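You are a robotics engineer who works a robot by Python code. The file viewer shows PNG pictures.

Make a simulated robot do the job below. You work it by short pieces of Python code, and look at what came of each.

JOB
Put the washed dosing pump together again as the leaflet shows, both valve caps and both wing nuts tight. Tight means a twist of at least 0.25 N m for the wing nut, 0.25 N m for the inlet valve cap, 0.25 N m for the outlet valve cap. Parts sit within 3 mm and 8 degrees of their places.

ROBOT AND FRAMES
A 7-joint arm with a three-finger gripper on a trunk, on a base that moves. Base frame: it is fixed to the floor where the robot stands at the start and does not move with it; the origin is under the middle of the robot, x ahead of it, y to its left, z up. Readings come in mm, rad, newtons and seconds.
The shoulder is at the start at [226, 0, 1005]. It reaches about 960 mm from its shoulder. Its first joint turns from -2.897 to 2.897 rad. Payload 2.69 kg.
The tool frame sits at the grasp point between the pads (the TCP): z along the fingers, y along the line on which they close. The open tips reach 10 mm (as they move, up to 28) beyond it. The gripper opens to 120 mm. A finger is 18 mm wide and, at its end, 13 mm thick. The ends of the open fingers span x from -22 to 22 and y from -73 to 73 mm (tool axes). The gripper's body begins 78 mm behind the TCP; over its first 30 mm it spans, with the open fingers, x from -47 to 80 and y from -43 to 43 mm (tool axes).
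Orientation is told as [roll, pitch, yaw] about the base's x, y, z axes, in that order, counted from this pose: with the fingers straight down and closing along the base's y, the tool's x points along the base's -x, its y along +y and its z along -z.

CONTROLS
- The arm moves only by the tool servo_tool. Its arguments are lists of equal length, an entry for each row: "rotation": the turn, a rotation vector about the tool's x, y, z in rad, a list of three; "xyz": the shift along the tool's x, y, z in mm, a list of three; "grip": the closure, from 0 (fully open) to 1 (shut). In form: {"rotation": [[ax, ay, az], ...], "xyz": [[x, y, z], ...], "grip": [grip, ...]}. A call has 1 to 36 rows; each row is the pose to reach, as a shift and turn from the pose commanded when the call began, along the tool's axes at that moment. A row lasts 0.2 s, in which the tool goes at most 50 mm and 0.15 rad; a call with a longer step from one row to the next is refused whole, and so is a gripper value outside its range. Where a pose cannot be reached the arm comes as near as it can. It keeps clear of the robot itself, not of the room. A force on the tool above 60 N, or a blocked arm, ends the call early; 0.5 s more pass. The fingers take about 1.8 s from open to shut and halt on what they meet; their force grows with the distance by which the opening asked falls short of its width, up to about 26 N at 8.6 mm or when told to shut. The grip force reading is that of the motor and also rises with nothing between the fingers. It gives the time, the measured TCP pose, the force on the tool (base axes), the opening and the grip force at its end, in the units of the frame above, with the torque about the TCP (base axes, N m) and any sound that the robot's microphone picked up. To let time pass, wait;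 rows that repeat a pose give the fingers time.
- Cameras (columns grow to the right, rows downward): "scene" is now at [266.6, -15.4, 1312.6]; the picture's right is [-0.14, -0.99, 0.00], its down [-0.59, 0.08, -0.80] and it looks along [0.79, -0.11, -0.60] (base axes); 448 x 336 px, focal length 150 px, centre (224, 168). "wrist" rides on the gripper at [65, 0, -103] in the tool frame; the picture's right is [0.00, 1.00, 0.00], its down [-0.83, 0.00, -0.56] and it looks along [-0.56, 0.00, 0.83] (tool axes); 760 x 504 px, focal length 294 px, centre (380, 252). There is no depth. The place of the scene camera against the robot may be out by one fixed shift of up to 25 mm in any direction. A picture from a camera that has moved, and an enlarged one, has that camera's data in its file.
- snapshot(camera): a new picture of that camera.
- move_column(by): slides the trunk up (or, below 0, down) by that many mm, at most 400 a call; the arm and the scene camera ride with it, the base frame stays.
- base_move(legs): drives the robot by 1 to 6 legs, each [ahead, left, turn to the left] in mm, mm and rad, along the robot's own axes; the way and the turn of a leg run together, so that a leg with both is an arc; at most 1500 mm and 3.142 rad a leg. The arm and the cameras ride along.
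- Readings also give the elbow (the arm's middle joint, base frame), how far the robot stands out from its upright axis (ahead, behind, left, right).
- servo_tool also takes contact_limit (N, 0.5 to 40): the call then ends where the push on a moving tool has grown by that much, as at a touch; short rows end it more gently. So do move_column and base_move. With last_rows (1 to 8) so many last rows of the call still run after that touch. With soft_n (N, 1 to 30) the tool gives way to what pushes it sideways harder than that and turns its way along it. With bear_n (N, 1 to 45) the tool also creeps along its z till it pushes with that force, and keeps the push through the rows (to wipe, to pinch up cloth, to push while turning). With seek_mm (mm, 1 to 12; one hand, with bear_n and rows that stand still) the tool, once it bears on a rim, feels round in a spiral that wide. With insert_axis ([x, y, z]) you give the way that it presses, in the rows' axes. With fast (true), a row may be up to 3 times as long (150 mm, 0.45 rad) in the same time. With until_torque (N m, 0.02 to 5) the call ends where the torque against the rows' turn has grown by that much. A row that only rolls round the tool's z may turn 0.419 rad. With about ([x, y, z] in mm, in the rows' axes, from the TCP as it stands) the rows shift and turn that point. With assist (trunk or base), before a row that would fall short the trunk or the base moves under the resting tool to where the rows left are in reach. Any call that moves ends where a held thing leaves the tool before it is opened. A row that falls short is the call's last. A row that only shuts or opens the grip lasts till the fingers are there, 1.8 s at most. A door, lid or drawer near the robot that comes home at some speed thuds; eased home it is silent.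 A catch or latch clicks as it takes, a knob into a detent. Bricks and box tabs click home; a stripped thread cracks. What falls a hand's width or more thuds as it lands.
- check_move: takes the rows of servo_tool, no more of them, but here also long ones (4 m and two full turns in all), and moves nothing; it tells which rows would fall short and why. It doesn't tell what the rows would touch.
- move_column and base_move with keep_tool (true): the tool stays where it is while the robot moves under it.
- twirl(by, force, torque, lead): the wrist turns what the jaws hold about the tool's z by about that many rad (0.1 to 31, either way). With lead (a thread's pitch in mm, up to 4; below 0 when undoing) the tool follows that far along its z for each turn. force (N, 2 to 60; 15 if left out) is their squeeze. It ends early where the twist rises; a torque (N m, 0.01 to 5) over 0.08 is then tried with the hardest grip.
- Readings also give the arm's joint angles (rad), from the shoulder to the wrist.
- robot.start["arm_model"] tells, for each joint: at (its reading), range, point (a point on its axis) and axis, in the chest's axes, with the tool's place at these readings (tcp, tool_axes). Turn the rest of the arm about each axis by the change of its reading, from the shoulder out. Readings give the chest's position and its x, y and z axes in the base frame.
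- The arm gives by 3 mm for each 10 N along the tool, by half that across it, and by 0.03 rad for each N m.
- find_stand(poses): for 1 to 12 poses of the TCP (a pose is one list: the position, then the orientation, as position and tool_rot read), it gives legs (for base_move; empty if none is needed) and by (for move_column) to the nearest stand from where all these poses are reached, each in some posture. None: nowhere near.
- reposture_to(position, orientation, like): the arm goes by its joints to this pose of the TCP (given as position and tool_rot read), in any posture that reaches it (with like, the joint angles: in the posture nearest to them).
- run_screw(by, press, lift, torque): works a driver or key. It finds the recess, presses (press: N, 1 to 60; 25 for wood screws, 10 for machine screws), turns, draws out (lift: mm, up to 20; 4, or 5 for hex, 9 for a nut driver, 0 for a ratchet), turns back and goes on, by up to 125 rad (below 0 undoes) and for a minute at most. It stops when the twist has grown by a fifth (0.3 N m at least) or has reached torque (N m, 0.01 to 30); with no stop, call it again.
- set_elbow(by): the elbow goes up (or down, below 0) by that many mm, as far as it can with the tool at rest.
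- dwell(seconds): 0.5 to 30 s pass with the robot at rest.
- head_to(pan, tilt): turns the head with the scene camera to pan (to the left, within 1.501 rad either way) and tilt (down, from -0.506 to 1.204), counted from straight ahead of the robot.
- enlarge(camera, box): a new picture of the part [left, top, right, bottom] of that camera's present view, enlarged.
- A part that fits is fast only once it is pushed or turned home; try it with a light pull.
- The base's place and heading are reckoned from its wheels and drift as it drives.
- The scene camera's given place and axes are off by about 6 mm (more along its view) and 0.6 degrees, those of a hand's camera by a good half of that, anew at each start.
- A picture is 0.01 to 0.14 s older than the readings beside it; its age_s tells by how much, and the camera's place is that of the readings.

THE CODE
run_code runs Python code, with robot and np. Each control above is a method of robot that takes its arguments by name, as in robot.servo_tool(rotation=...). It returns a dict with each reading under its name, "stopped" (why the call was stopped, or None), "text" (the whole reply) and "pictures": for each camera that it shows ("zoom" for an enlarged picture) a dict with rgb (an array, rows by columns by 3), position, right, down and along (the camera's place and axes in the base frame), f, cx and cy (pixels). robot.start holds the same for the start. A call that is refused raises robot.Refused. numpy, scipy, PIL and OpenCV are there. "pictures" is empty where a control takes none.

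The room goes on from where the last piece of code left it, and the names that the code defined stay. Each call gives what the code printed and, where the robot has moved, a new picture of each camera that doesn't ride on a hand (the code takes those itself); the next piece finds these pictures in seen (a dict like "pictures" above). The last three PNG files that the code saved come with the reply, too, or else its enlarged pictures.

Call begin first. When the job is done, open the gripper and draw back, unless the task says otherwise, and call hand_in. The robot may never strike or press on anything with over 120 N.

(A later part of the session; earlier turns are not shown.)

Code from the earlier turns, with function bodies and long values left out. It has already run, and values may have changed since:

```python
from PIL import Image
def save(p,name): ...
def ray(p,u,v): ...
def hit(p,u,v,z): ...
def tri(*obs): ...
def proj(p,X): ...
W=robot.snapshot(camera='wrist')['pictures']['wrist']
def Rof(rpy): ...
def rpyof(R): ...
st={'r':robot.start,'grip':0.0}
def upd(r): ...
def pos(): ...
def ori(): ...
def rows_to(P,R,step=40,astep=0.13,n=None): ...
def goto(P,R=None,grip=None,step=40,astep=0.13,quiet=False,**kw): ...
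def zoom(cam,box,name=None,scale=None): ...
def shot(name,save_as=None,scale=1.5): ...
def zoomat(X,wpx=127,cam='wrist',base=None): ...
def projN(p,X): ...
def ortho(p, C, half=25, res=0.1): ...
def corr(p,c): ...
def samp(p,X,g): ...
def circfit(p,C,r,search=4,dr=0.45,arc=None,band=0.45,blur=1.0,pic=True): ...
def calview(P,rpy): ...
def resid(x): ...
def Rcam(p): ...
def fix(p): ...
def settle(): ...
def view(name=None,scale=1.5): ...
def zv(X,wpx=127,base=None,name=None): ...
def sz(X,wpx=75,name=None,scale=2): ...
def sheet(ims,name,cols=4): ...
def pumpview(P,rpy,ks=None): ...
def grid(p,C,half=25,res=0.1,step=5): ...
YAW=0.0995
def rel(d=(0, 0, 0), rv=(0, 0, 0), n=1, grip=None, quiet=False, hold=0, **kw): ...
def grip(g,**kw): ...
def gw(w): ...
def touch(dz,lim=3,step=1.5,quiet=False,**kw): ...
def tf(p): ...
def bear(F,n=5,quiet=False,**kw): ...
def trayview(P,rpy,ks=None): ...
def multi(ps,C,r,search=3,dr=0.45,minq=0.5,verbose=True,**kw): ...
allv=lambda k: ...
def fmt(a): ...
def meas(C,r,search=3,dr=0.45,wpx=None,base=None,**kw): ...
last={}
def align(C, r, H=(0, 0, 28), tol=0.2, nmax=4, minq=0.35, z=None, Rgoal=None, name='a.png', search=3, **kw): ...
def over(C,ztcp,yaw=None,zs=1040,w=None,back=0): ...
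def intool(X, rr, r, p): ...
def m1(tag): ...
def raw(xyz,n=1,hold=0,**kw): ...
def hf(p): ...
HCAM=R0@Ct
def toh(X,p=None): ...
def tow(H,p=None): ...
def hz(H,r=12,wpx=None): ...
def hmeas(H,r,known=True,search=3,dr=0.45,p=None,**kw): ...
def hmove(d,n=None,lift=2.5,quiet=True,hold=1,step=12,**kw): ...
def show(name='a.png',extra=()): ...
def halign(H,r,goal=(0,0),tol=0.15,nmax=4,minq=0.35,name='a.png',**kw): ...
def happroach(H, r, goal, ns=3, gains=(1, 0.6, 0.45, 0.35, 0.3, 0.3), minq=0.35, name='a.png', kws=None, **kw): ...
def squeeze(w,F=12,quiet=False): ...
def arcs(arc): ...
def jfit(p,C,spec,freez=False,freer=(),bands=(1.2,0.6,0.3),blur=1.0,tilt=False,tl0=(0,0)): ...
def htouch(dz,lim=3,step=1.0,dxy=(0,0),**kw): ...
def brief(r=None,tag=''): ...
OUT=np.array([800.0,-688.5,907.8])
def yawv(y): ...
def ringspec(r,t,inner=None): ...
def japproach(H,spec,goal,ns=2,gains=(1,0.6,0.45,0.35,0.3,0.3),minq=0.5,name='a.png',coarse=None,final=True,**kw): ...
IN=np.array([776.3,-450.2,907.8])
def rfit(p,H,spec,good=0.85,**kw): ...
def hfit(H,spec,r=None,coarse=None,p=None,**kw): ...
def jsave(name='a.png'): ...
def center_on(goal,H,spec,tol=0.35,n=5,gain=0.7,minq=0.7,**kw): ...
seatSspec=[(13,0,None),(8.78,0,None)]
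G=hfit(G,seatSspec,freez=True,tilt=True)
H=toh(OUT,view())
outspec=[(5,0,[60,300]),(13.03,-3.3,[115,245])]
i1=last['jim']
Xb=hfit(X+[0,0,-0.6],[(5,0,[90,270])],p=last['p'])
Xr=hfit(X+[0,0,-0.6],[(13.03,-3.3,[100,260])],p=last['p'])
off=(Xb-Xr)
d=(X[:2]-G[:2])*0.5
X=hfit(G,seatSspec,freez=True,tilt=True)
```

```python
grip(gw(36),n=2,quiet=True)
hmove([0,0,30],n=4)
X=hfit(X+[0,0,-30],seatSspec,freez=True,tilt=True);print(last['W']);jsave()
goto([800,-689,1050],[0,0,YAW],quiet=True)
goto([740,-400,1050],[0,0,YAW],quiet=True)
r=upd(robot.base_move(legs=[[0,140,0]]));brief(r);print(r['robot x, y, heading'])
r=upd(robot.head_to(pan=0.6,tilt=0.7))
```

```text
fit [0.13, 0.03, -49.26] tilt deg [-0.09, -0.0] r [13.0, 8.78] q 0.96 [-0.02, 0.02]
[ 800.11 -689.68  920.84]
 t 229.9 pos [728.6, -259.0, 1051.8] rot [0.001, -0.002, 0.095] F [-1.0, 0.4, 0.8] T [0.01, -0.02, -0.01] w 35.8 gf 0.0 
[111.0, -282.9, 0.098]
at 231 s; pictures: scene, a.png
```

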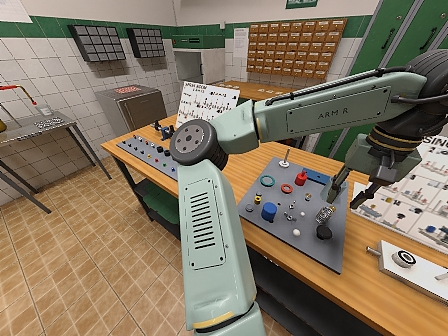

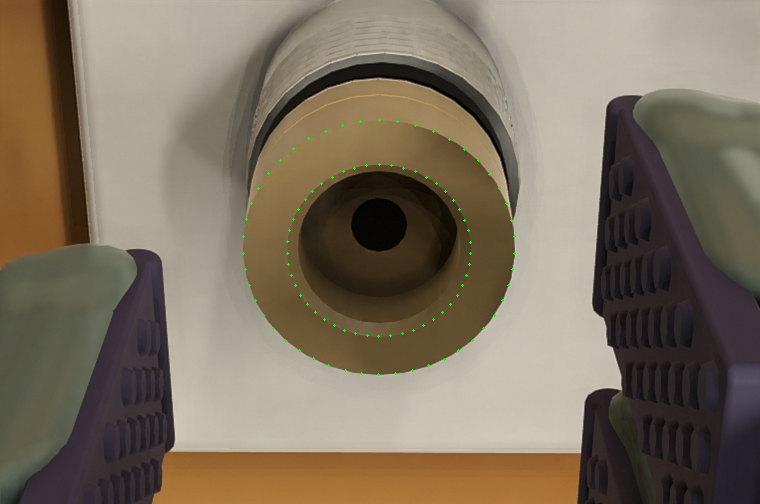

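```python
SL=hit(W,457,376,885);print(SL)
def chk(P,rpy):
    ro,xy=rows_to(P,Rof(rpy),n=1);r=robot.check_move(rotation=ro,xyz=xy,grip=[st['grip']]);print(r['text'])
chk([SL[0]-20,SL[1]-20,1030],[0,0,YAW])
goto([SL[0]-20,SL[1]-20,1040],[0,0,YAW],grip=gw(60));settle()
v=view('a.png');print(st['r']['elbow'],st['r']['joint angles'])
z=sz(SL,75,'b.png')
```

```text
[761.16 263.07 885.  ]
every row is in reach
 t 234.9 pos [743.1, 243.7, 1039.0] rot [0.001, -0.002, 0.095] F [-0.3, -0.1, -0.2] T [0.0, 0.0, -0.03] w 59.9 gf 0.0 
[457.3, 57.0, 1149.6] [-1.208, 1.894, 1.407, 0.787, -1.696, -1.909, 0.377]
at 235 s; pictures: scene, a.png, b.png
```

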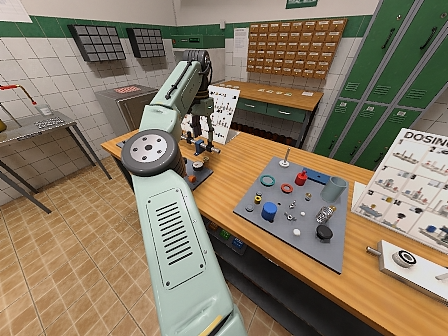

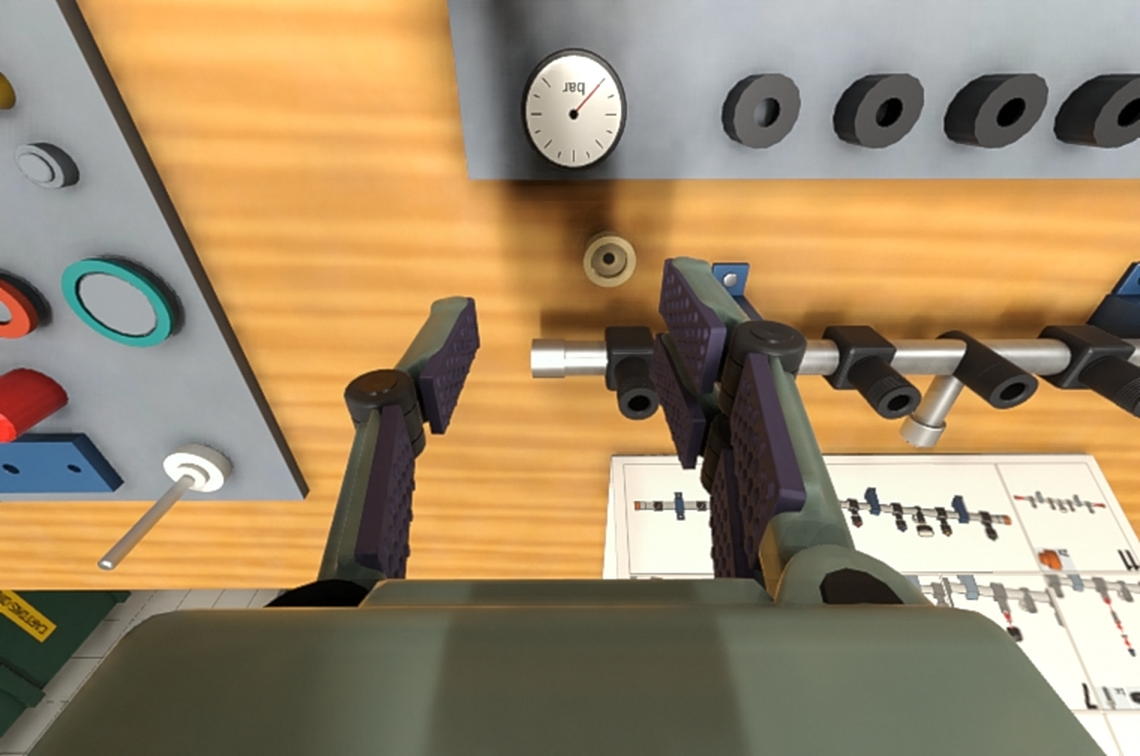

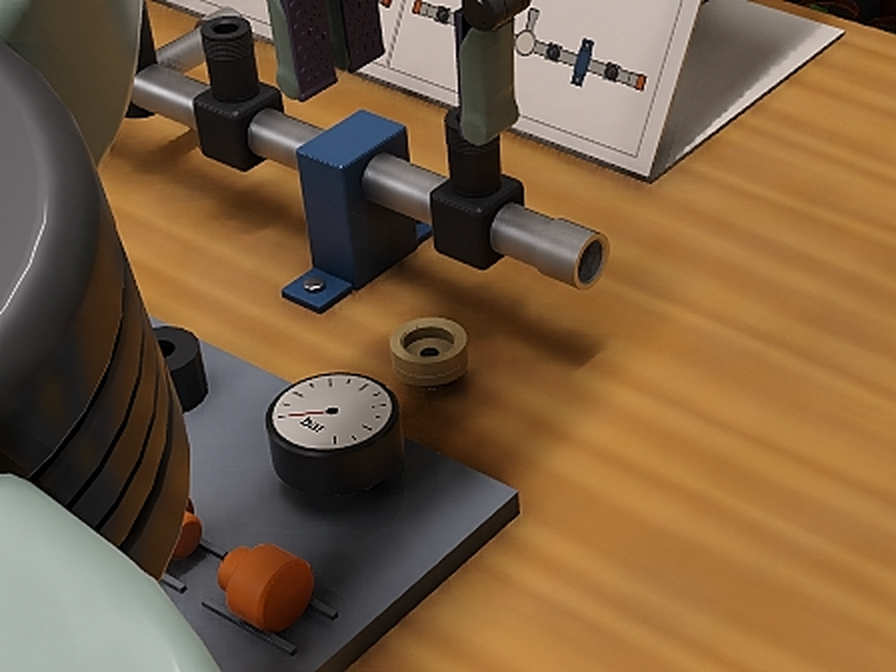

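```python
v1=v
SL=hit(v1,609/1.5,259/1.5,884)
p1_=zv(SL)
goto([SL[0]+0,SL[1]-50,1040],[0,0,YAW],quiet=True);settle()
v2=view('a.png');p2_=zv(SL)
for p in (p1_,p2_): print(circfit(p,SL,16,search=5,dr=1.0)[:3])
SL,r_=multi([p1_,p2_],SL,16,search=5,dr=1.0)
print('stub',tri((v1,637/1.5,402/1.5),(z,471/2,117/2)))
print('gauge',tri((v1,574/1.5,114/1.5),(z,332/2,410/2)))
print('seat',tri((v1,609/1.5,259/1.5),(z,428/2,339/2)))
print('pipe end',tri((v1,533/1.5,358/1.5),(z,593/2,260/2)))
```

```text
(array([764.56, 271.89, 884.  ]), np.float64(15.73602845030829), np.float64(0.9791666666666666))
(array([765.04, 272.04, 884.  ]), np.float64(15.764012013820725), np.float64(1.0))
[765.3  272.26 882.32] r 15.85 [0.2 0.2] [np.float64(0.98), np.float64(1.0)]
stub (array([812.15, 288.48, 957.1 ]), array([1.6, 1.6]))
gauge (array([686.68, 243.58, 899.34]), array([2.7, 2.7]))
seat (array([763.44, 272.98, 876.31]), array([1.7, 1.7]))
pipe end (array([821.8 , 230.36, 905.61]), array([1.5, 1.5]))
at 237 s; pictures: scene, a.png
```

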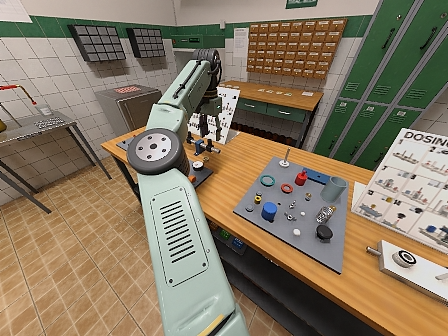

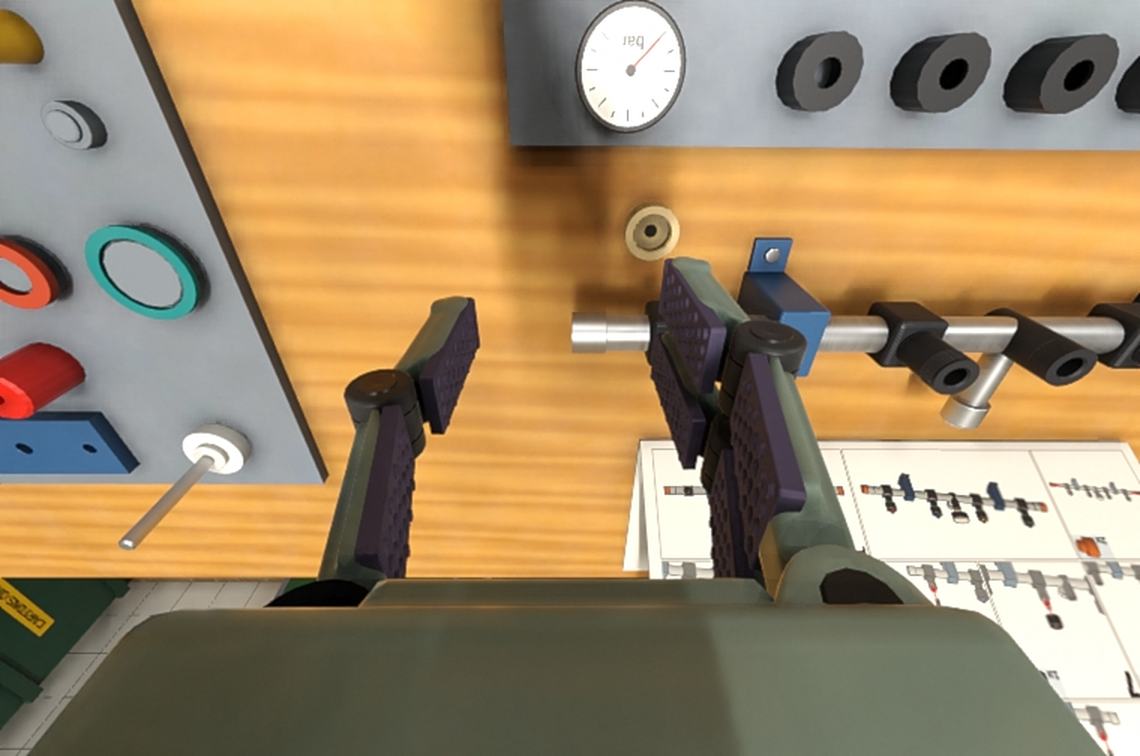

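```python
SL=np.array([765.5,272.4,880.8])
goto([SL[0],SL[1],1000],[0,0,YAW],grip=gw(42),quiet=True);grip(gw(42),quiet=True)
goto([SL[0],SL[1],950],[0,0,YAW],step=10,contact_limit=4);settle()
H=toh(SL,view())
X=hfit(H,[(16,0,None),(11.8,0,None)],coarse=(16,0),freez=True,freer=(1,));print(last['W'])
seatLspec=[(16,0,None),(float(last['rs'][1]),0,None)]
d=np.r_[X[0],X[1]-0.4,X[2]+45];hmove(d,contact_limit=4)
X=hfit(X-d,seatLspec,freez=True)
d=np.r_[X[0]*.6,(X[1]-0.4)*.6,X[2]+32];hmove(d,contact_limit=4)
X=hfit(X-d,seatLspec,freez=True);print(last['W']);jsave()
z=sz(SL+[0,0,30],75,'b.png',1.5)
```

```text
t 241.2 pos [763.1, 272.8, 949.7] rot [-0.002, 0.003, 0.098] F [-0.1, 1.1, 0.2] T [-0.01, -0.01, 0.01] w 41.7 gf 0.2 
  fit [1.79, -0.05, -69.95] tilt deg [0.0, 0.0] r [16.0, 11.79] q 0.97 [-0.01, -0.0]
[765.95 272.15 879.55]
  fit [0.69, -0.06, -44.47] tilt deg [0.0, 0.0] r [16.0, 11.79] q 0.97 [0.0, 0.0]
  fit [0.09, 0.68, -32.77] tilt deg [0.0, 0.0] r [16.0, 11.79] q 0.96 [-0.0, -0.0]
[765.64 272.72 879.92]
at 244 s; pictures: scene, a.png, b.png
```

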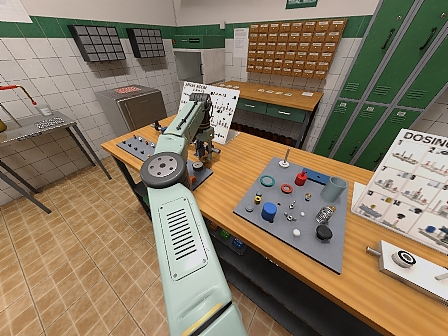

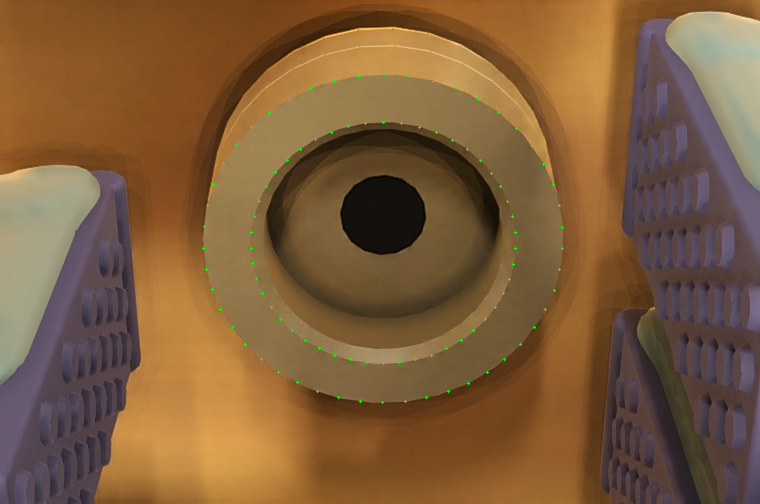

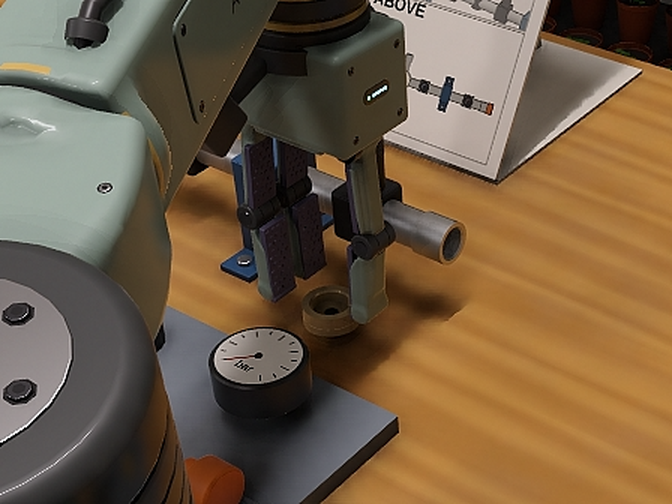

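```python
hmove([0,0.1,-13],n=4,contact_limit=4,quiet=False)
grip(gw(35),quiet=True)
squeeze(31,15)
hmove([0,0,25],n=5,quiet=False)
G=hfit([0,0.5,-19.6],seatLspec,freez=True,tilt=True);i1=last['jim']
goto([765,272,1030],quiet=True)
upd(robot.head_to(pan=-0.25,tilt=0.75))
goto([740,-100,1030],[0,0,YAW],quiet=True)
over(IN,1015,zs=1030);settle()
G=hfit(G,seatLspec,freez=True,tilt=True)
H=toh(IN,view());print(H)
X=hfit(H,[(8,0,[60,300])],r=17,coarse=(8,0));print(last['W'])
sheet([i1,last['jim']],'a.png');brief()
```

```text
t 245.5 pos [765.7, 271.7, 899.4] rot [-0.002, 0.003, 0.098] F [-0.6, -0.2, 0.3] T [-0.02, -0.02, 0.0] w 41.7 gf 0.0 
 t 247.1 pos [765.8, 271.7, 899.3] rot [-0.002, 0.003, 0.098] F [-0.3, 0.6, -0.3] T [0.0, 0.0, 0.0] w 31.3 gf 12.7 
    mean force: [0.0, 0.26, 0.27]
 t 248.4 pos [765.1, 271.8, 924.5] rot [0.0, 0.003, 0.098] F [0.0, 0.5, 0.2] T [0.02, -0.04, -0.02] w 31.3 gf 12.4 
  fit [0.19, 0.35, -19.2] tilt deg [-0.15, 0.01] r [16.0, 11.79] q 0.95 [-0.0, 0.0]
  fit [0.29, 0.35, -19.14] tilt deg [-0.23, 0.09] r [16.0, 11.79] q 0.98 [-0.0, 0.0]
[   0.82    0.14 -107.55]
  fit [-1.81, 2.78, -107.55] tilt deg [0.0, 0.0] r [8.0] q 0.47 [-0.03]
[ 773.42 -447.83  907.79]
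 t 257.0 pos [775.6, -450.1, 1015.4] rot [-0.004, 0.0, 0.097] F [0.1, 0.8, 0.6] T [0.01, 0.02, -0.01] w 31.3 gf 12.9 
    mean force: [-0.21, 0.01, 0.0]
at 257 s; pictures: scene, a.png
```

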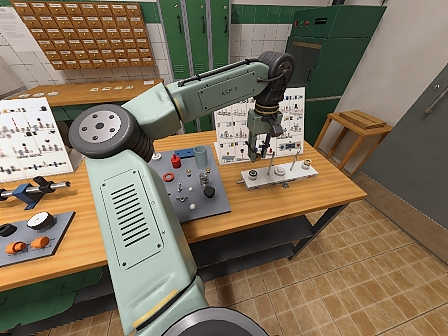

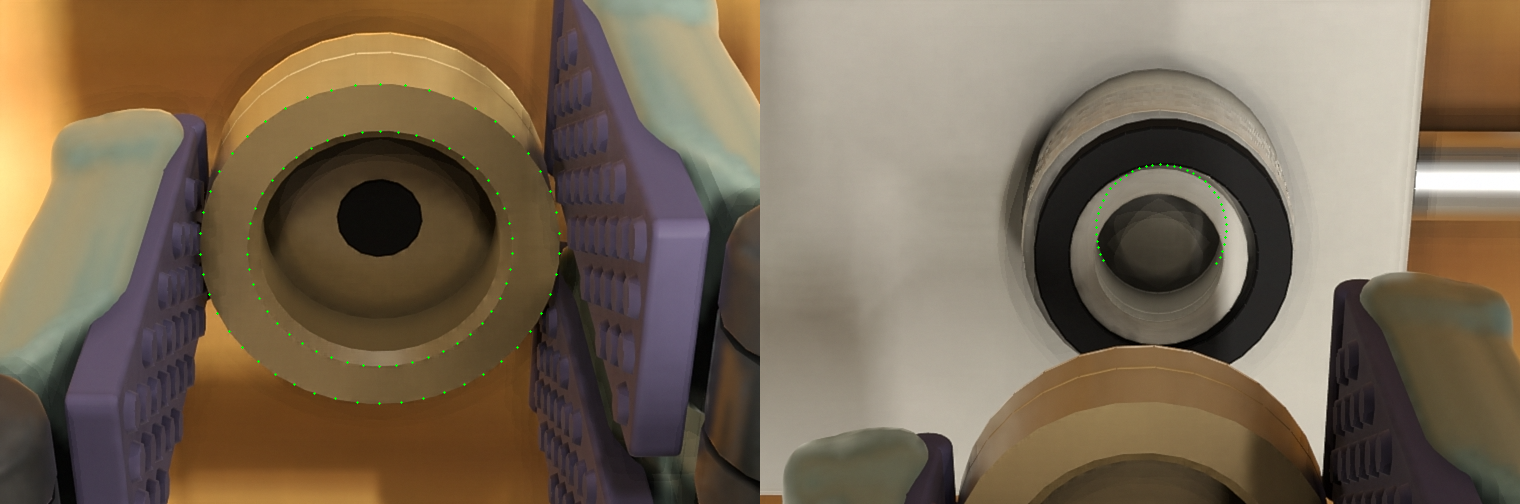

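```python
inspec=[(8,0,[80,280]),(11,0,[-100,100])]
Xb=hfit([2,2.3,-107.5],inspec,p=last['p'],freez=False,freer=(1,));print(last['W']);i1=last['jim']
d=np.r_[(Xb[:2]-G[:2]),Xb[2]+75];hmove(d)
Xb=hfit(Xb-d,[(8,0,[100,260])],r=17);print(last['W'])
Xr=hfit(Xb+[0,0.5,0],[(16.03,-3.3,[110,250])],p=last['p'])
off=Xb-Xr;print(off)
d=np.r_[(Xb[:2]-G[:2])*0.6,Xb[2]+44];hmove(d)
X=hfit(Xr-d,[(16.03,-3.3,[115,245])],r=17)+off;print(X)
sheet([i1,last['jim']],'a.png');brief()
```

```text
fit [1.63, 2.54, -107.5] tilt deg [0.0, 0.0] r [8.0, 10.99] q 0.92 [-0.0, 0.0]
[ 776.87 -447.73  907.84]
  fit [0.52, 1.09, -75.0] tilt deg [0.0, 0.0] r [8.0] q 0.91 [-0.0]
[ 776.9  -448.13  907.27]
  fit [0.49, 1.67, -75.0] tilt deg [0.0, 0.0] r [16.03] q 0.89 [-0.0]
[ 0.03 -0.57  0.  ]
  fit [0.12, 0.56, -44.0] tilt deg [0.0, 0.0] r [16.03] q 0.77 [0.0]
[  0.15  -0.01 -44.  ]
 t 259.0 pos [776.3, -447.2, 951.7] rot [-0.005, -0.002, 0.1] F [-0.1, 0.2, -1.2] T [0.02, -0.01, 0.0] w 31.3 gf 12.4
at 259 s; pictures: scene, a.png
```

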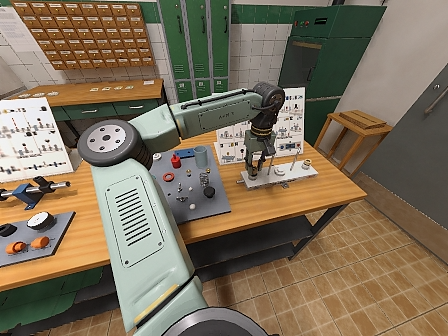

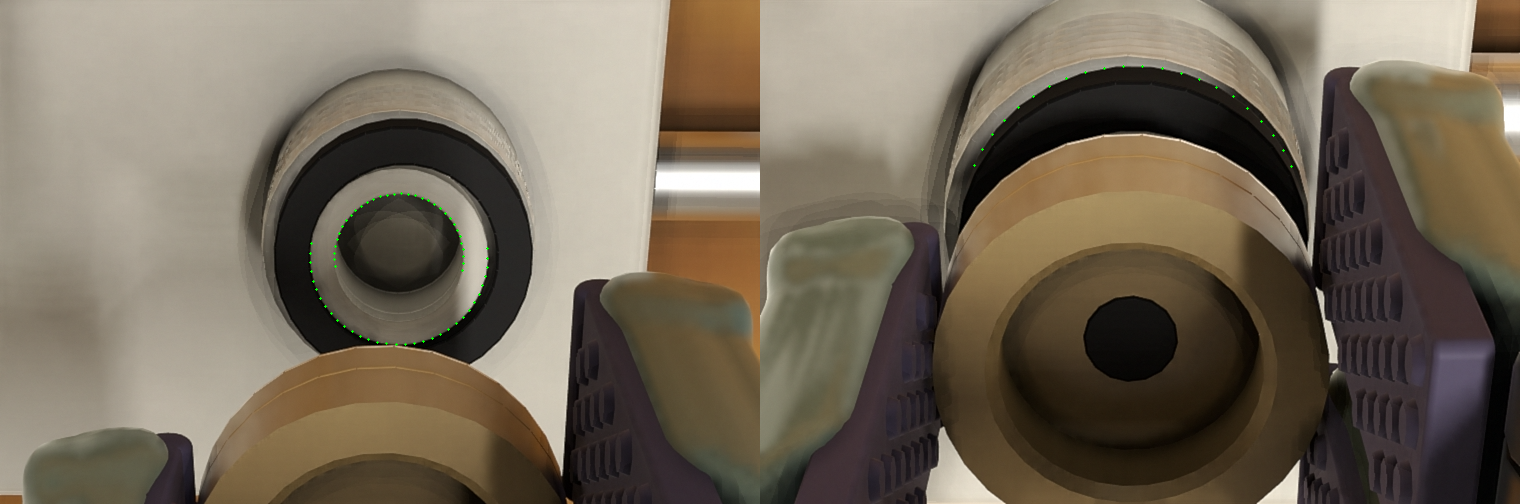

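```python
hmove([0,-0.2,-2.5],lift=0)
htouch(13,3)
X=hfit(G,seatLspec,freez=True,tilt=True);print(last['W']);jsave()
if last['W'][2]<922.3:
    grip(gw(42),n=2,quiet=True);hmove([0,0,30],n=4)
    X=hfit(X+[0,0,-30],seatLspec,freez=True,tilt=True);print(last['W']);jsave();seatL_top=last['W']
z=sz(IN,40,'b.png',1.5)
```

```text
t 262.4 pos [777.5, -448.1, 941.1] rot [-0.003, -0.003, 0.099] F [0.0, -0.2, 0.7] T [0.0, 0.0, 0.03] w 31.3 gf 12.4 STOP:stopped in row 12: the force on the tool changed by as much as was asked
  fit [0.28, 0.35, -19.12] tilt deg [-0.14, 0.14] r [16.0, 11.79] q 0.95 [-0.01, 0.0]
[ 777.35 -447.73  921.36]
  fit [0.65, 0.97, -49.41] tilt deg [0.27, 0.17] r [16.0, 11.79] q 0.95 [-0.02, 0.0]
[ 777.59 -447.84  920.86]
at 265 s; pictures: scene, a.png, b.png
```

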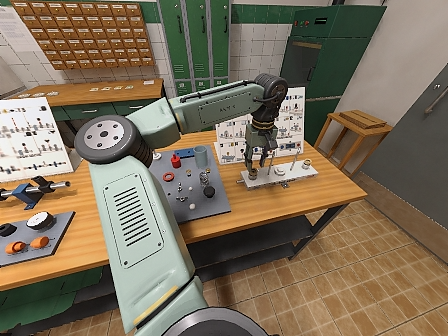

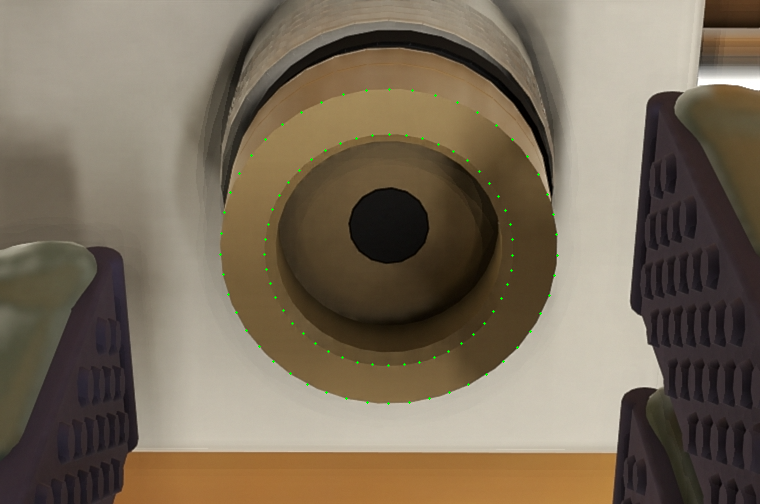

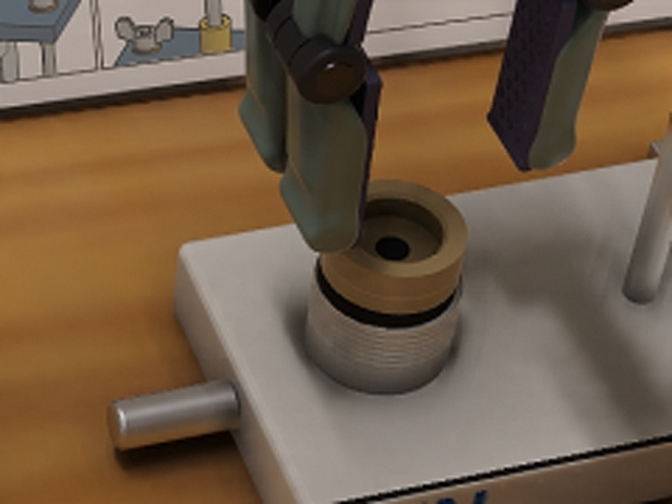

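```python
SH=np.array([0.7,2.3,0])
IN=np.array([777.2,-447.9,907.8]);OUT=OUT+SH
def face(H):
    n=HCAM-np.array(H,float);n/=np.linalg.norm(n);ax=np.cross([0,0,1],n);a=np.arcsin(np.linalg.norm(ax));return tuple(ax[:2]/np.linalg.norm(ax)*a)
def ballfit(H,r,coarse=False,**kw):
    return hfit(H,[(r,0,None)],tl0=face(H),coarse=(r*1.03,0) if coarse else None,**kw)
BL=np.array([678.2,-212.9,880])+SH
over(BL,950,w=30,zs=1020);settle()
H=toh(BL,view())
X=ballfit(H,10,coarse=True,freer=(0,));print(last['W']);i1=last['jim']
d=np.r_[X[0],X[1]-0.5,X[2]+42];hmove(d)
X=ballfit(X-d,10,freez=True);print(last['W'])
sheet([i1,last['jim']],'a.png');brief()
```

```text
fit [0.11, 0.78, -71.59] tilt deg [0.33, -20.79] r [10.01] q 1.0 [-0.0]
[ 678.42 -210.86  880.  ]
  fit [-0.46, -0.06, -41.1] tilt deg [0.21, -24.28] r [10.0] q 1.0 [-0.0]
[ 677.94 -211.72  878.89]
 t 269.5 pos [678.5, -211.6, 920.4] rot [0.004, 0.006, 0.098] F [0.4, 0.0, -0.2] T [-0.02, -0.01, 0.02] w 29.5 gf 0.1
at 269 s; pictures: scene, a.png
```

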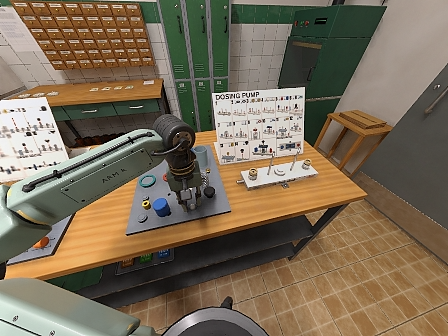

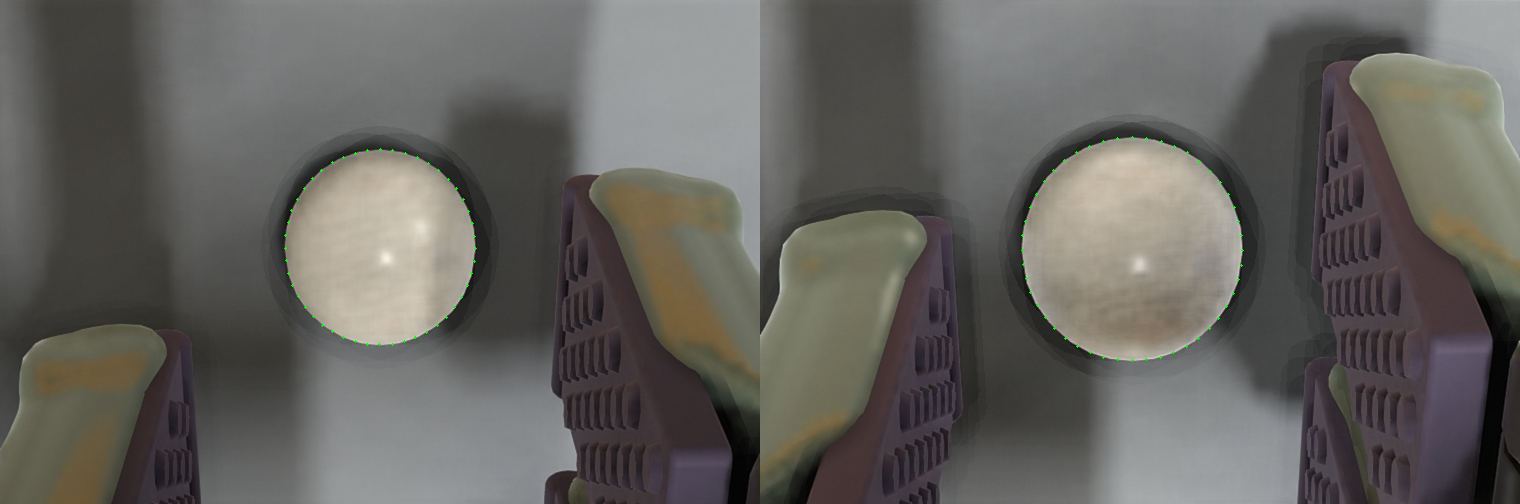

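```python
hmove([X[0]*.6,(X[1]-0.5)*.6,X[2]+24],n=4,contact_limit=4)
X=ballfit([0,0.5,-24],10,freez=True)
grip(gw(23),quiet=True);squeeze(19,11)
hmove([0,0,20],n=4,quiet=False)
G=hfit([0,0.6,-24],[(10,0,[-60,60,120,240])],tl0=face([0,0,-24]),freez=True);i1=last['jim']
over(IN,1005,zs=1020);settle()
G=hfit(G,[(10,0,[-60,60,120,240])],tl0=face(G),freez=True)
H=toh(seatL_top,view())
X=hfit(H,[(16,0,[45,315]),(11.79,0,[45,315])],freez=True);print(last['W'])
sheet([i1,last['jim']],'a.png');brief()
```

```text
fit [-0.84, 0.35, -23.23] tilt deg [0.24, -27.17] r [10.0] q 1.0 [-0.0]
 t 272.0 pos [679.3, -211.9, 902.5] rot [0.003, 0.006, 0.107] F [-0.7, 0.1, -0.3] T [-0.03, -0.01, 0.0] w 18.8 gf 7.4 
    mean force: [-0.18, -0.19, 0.02]
 t 273.2 pos [678.4, -212.5, 925.1] rot [0.003, 0.006, 0.107] F [-0.5, -1.3, -0.1] T [0.03, 0.05, -0.03] w 18.8 gf 7.4 
  fit [-0.87, 0.27, -23.3] tilt deg [0.04, -27.17] r [10.0] q 0.86 [0.0]
  fit [-0.58, 0.28, -23.76] tilt deg [0.15, -26.99] r [10.0] q 0.88 [-0.0]
  fit [0.72, 1.41, -85.43] tilt deg [0.0, 0.0] r [16.0, 11.79] q 0.85 [-0.0, 0.0]
[ 777.81 -447.9   920.2 ]
 t 277.2 pos [776.7, -449.4, 1006.4] rot [-0.004, -0.007, 0.092] F [-0.4, 0.2, -0.3] T [-0.01, -0.02, -0.04] w 18.8 gf 8.0 
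    mean force: [0.08, 0.06, -0.13]
at 277 s; pictures: scene, a.png
```

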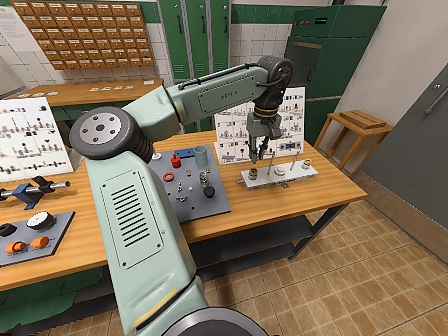

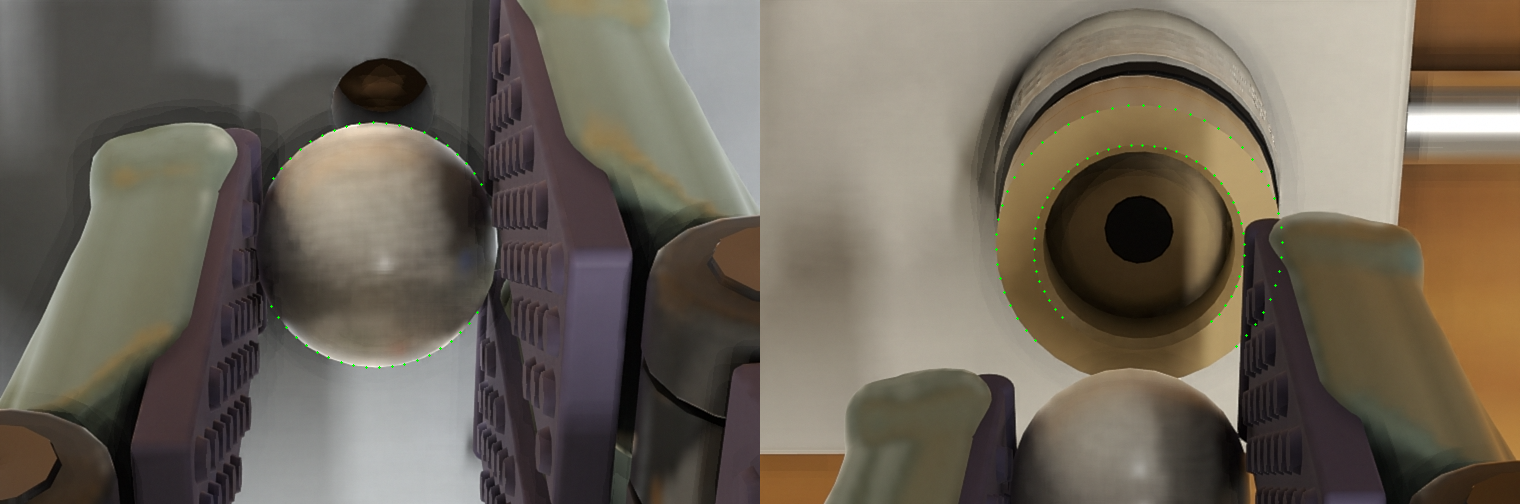

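```python
d=np.r_[X[:2]-G[:2],X[2]+45];hmove(d)
X=hfit(X-d,[(16,0,[115,245]),(11.79,0,[130,230])]);print(last['W'])
d=np.r_[(X[:2]-G[:2])*0.6,X[2]+32];hmove(d,contact_limit=4)
htouch(4.5,2.5)
grip(gw(24),n=2,quiet=True);grip(gw(36),quiet=True)
hmove([0,0,30],n=4)
Xs=hfit([G[0],G[1],-58.3],[(16,0,None)],freez=True);print(last['W'])
X=hfit(Xs+[0,0,2.5],[(10,0,None)],p=last['p'],tl0=face(Xs),freez=True);print(last['W']);i1=last['jim']
BS=np.array([757.9,-205.6,876])+SH
over(BS,950,w=24,zs=1020);settle()
H=toh(BS,view())
X=ballfit(H,7,coarse=True,freez=True);print(last['W'])
d=np.r_[X[0],X[1]-0.5,X[2]+40];hmove(d)
X=ballfit(X-d,7,freez=True);print(last['W'])
sheet([i1,last['jim']],'a.png');brief()
```

```text
fit [-1.7, 0.39, -45.0] tilt deg [0.0, 0.0] r [16.0, 11.79] q 0.87 [-0.03, 0.02]
[ 777.25 -447.21  921.65]
 t 281.2 pos [777.5, -447.1, 949.5] rot [-0.004, -0.007, 0.092] F [-0.5, 0.3, 0.4] T [0.03, 0.04, -0.03] w 18.8 gf 7.1 STOP:stopped in row 5: the force on the tool changed by as much as was asked
  fit [-0.05, 0.11, -60.26] tilt deg [0.0, 0.0] r [16.0] q 0.96 [0.0]
[ 777.9  -447.71  920.25]
  fit [1.16, 0.5, -56.35] tilt deg [0.07, -21.88] r [10.0] q 0.98 [-0.0]
[ 779.04 -447.2   924.16]
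  fit [0.06, -0.35, -72.34] tilt deg [-0.05, -20.54] r [7.0] q 1.0 [0.0]
[ 758.27 -203.42  877.11]
  fit [-0.26, 0.62, -40.07] tilt deg [0.22, -24.57] r [7.0] q 1.0 [0.0]
[ 758.58 -203.49  877.11]
 t 289.1 pos [759.1, -204.1, 917.7] rot [0.0, 0.002, 0.101] F [0.2, 0.4, -0.5] T [-0.03, 0.0, -0.03] w 24.5 gf 0.1
at 289 s; pictures: scene, a.png
```

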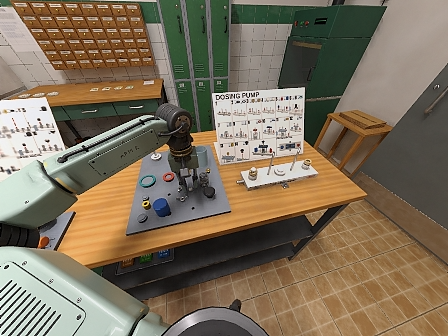

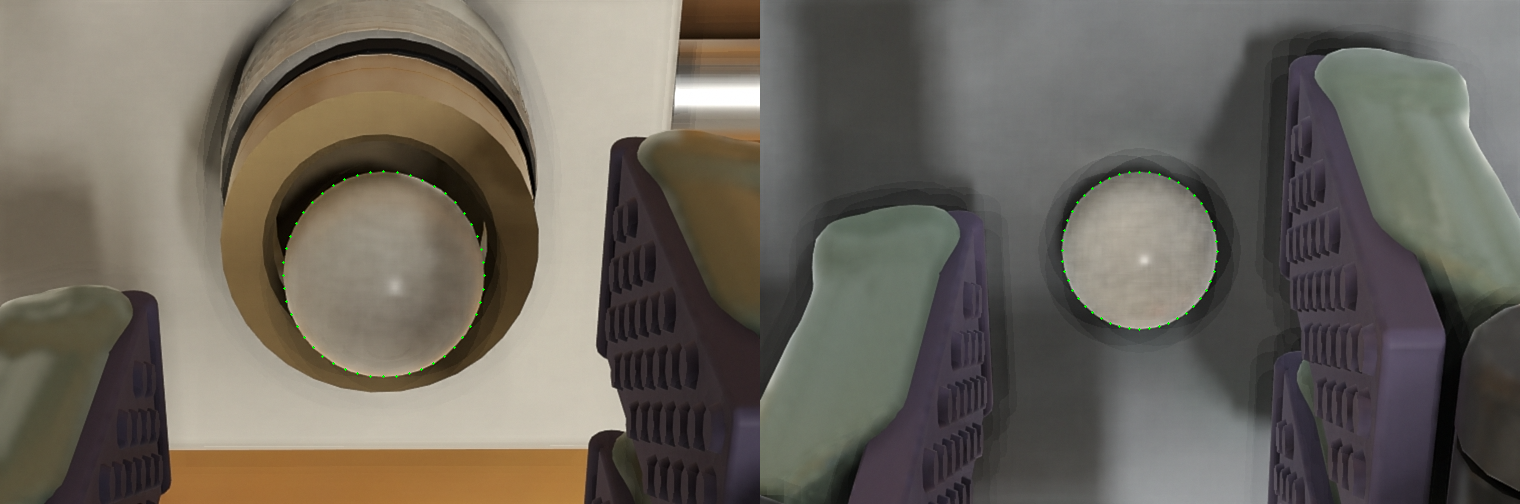

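```python
hmove([X[0]*.6,(X[1]-0.6)*.6,X[2]+24.5],n=4,contact_limit=4)
X=ballfit([0,0.6,-24.5],7,freez=True)
grip(gw(17),quiet=True);squeeze(12.7,11)
hmove([0,0,20],n=4,quiet=False)
G=hfit([0,0.6,-24.5],[(7,0,[-60,60,120,240])],tl0=face([0,0,-24]),freez=True);i1=last['jim']
over(OUT,1005,zs=1055);settle()
G=hfit(G,[(7,0,[-60,60,120,240])],tl0=face(G),freez=True)
H=toh(OUT+[0,0,13],view())
X=hfit(H,[(13,0,[60,250]),(8.78,0,[45,250])],freez=True);print(last['W'])
sheet([i1,last['jim']],'a.png');brief()
```

```text
fit [-0.42, 1.07, -24.4] tilt deg [0.28, -27.08] r [7.0] q 1.0 [0.0]
 t 291.7 pos [758.4, -205.7, 901.5] rot [-0.002, 0.002, 0.1] F [-0.6, -0.3, -0.5] T [-0.04, 0.0, 0.01] w 12.9 gf 8.5 
    mean force: [0.18, 0.08, 0.06]
 t 292.9 pos [758.1, -204.3, 922.7] rot [-0.002, 0.002, 0.1] F [0.1, 0.7, 0.2] T [-0.03, -0.01, 0.03] w 12.9 gf 8.8 
  fit [0.02, 0.58, -23.7] tilt deg [0.04, -27.17] r [7.0] q 0.82 [0.0]
  fit [0.96, 0.58, -25.51] tilt deg [0.27, -27.23] r [7.0] q 0.97 [0.0]
  fit [-0.14, -1.61, -84.25] tilt deg [0.0, 0.0] r [13.0, 8.78] q 0.91 [-0.01, 0.0]
[ 801.35 -687.02  919.39]
 t 298.7 pos [800.9, -685.3, 1003.1] rot [0.002, -0.002, 0.1] F [0.3, -0.6, 0.6] T [-0.01, -0.02, 0.02] w 12.9 gf 8.1 
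    mean force: [-0.22, 0.36, 0.05]
at 299 s; pictures: scene, a.png
```

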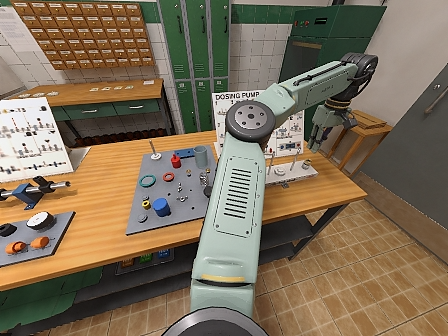

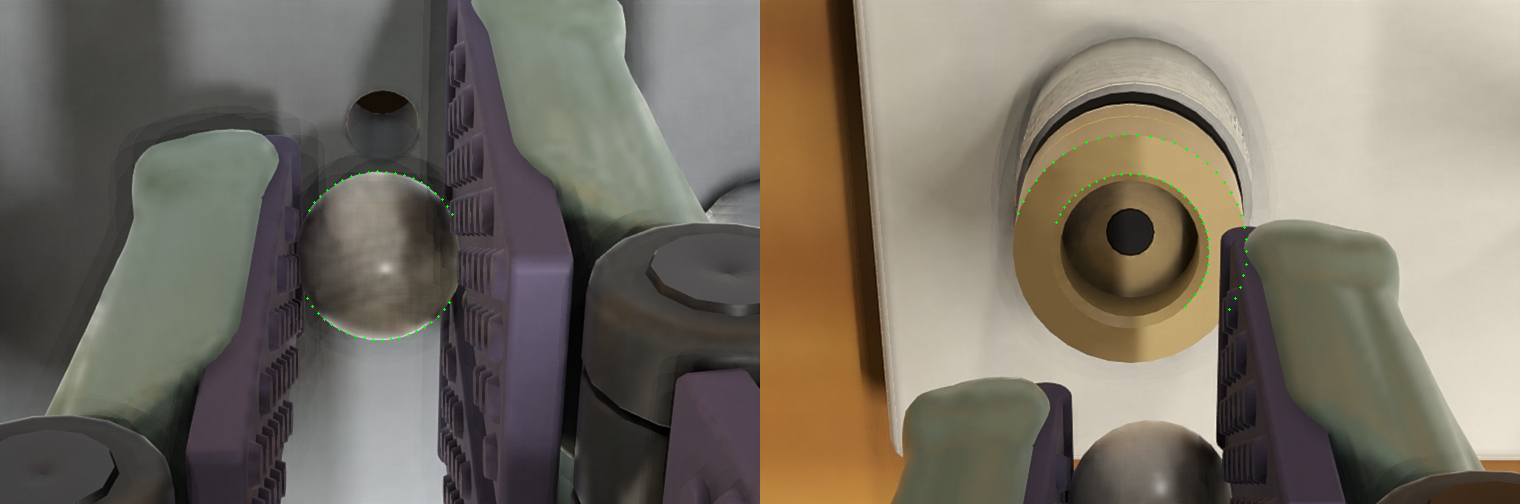

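```python
G=np.array([0.45,0.58,-24.6])
d=np.r_[X[0]-0.2-G[0],X[1]-G[1],X[2]+45.5];hmove(d)
X=hfit([G[0],G[1],-45],[(13,0,[150,250]),(8.78,0,[140,230])]);print(last['W'])
d=np.r_[(X[:2]-G[:2])*0.5,X[2]+32];hmove(d,contact_limit=4)
htouch(5,2.5)
grip(gw(17),n=2,quiet=True);grip(gw(32),quiet=True)
hmove([0,0,30],n=4)
Xs=hfit([G[0],G[1],-58.3],[(13,0,None)],freez=True);print(last['W']);seatS_top=last['W']
X=hfit(Xs+[0,0,0],[(7,0,None)],p=last['p'],tl0=face(Xs),freez=True);print(last['W']);jsave()
BC=np.array([679.3,-119.4,920])+SH
over(BC,1000,w=62,zs=1055);settle()
pb=zv(BC,200);Image.fromarray(pb['rgb']).save('b.png');brief()
```

```text
fit [0.42, -0.54, -45.0] tilt deg [0.0, 0.0] r [13.0, 8.78] q 0.97 [-0.02, 0.02]
[ 800.83 -688.07  920.25]
 t 302.6 pos [800.7, -686.7, 949.4] rot [0.002, -0.002, 0.1] F [0.2, -0.1, 0.6] T [-0.01, 0.0, 0.0] w 12.9 gf 8.5 STOP:stopped in row 5: the force on the tool changed by as much as was asked
  fit [1.19, 0.53, -59.56] tilt deg [0.0, 0.0] r [13.0] q 0.98 [-0.0]
[ 800.97 -687.38  919.61]
  fit [1.52, 1.12, -58.94] tilt deg [0.2, -22.32] r [7.0] q 0.95 [-0.0]
[ 801.25 -686.76  920.23]
 t 311.1 pos [679.3, -118.0, 999.3] rot [0.002, -0.001, 0.103] F [0.6, 0.0, -0.4] T [-0.02, 0.04, -0.03] w 62.1 gf 0.0 
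    mean force: [-0.05, 0.16, 0.05]
at 311 s; pictures: scene, a.png, b.png
```

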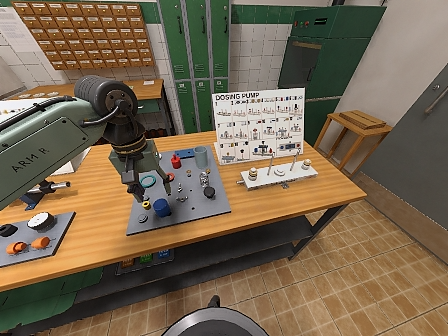

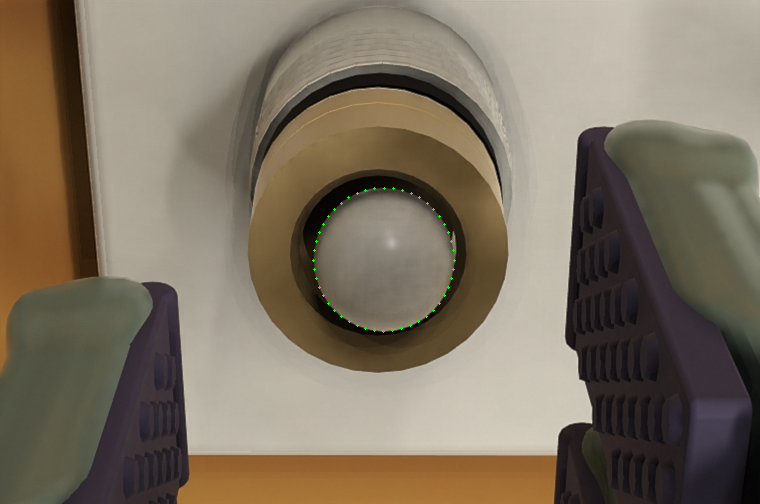

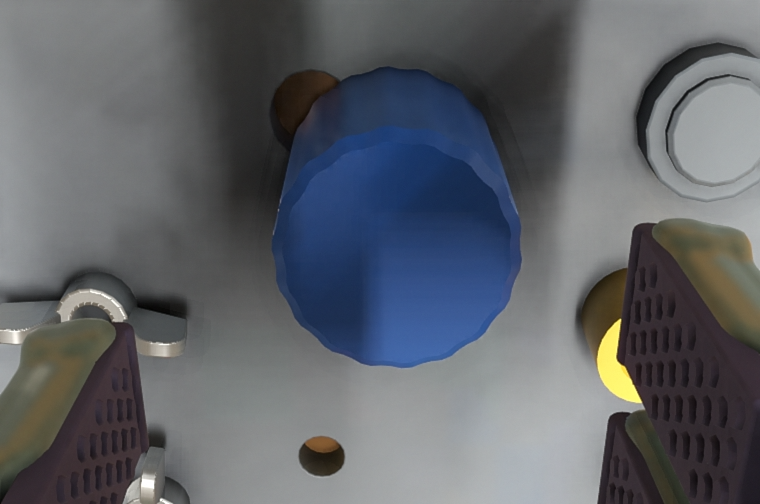

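```python
goto([640,-118,1000],[0,0,YAW],quiet=True);settle()
pb2=zv(BC,200)
for p in (pb,pb2):
    for r in (19.5,20.5): print(circfit(p,BC+[0,1,0],r,search=4,dr=0.6)[:3])
sheet([grid(pb,BC,30,0.12),grid(pb2,BC,30,0.12),grid(pb,BC*[1,1,0]+[0,0,870],30,0.12),grid(pb2,BC*[1,1,0]+[0,0,870],30,0.12)],'a.png',2)
```

```text
(array([ 681.66, -113.51,  920.  ]), np.float64(20.078622079851293), np.float64(0.3333333333333333))
(array([ 680.2 , -113.82,  920.  ]), np.float64(21.23465735635728), np.float64(0.46875))
(array([ 681.18, -113.67,  920.  ]), np.float64(19.792664087874808), np.float64(0.3541666666666667))
(array([ 679.7 , -113.94,  920.  ]), np.float64(21.24008008592593), np.float64(0.4270833333333333))
at 312 s; pictures: scene, a.png
```

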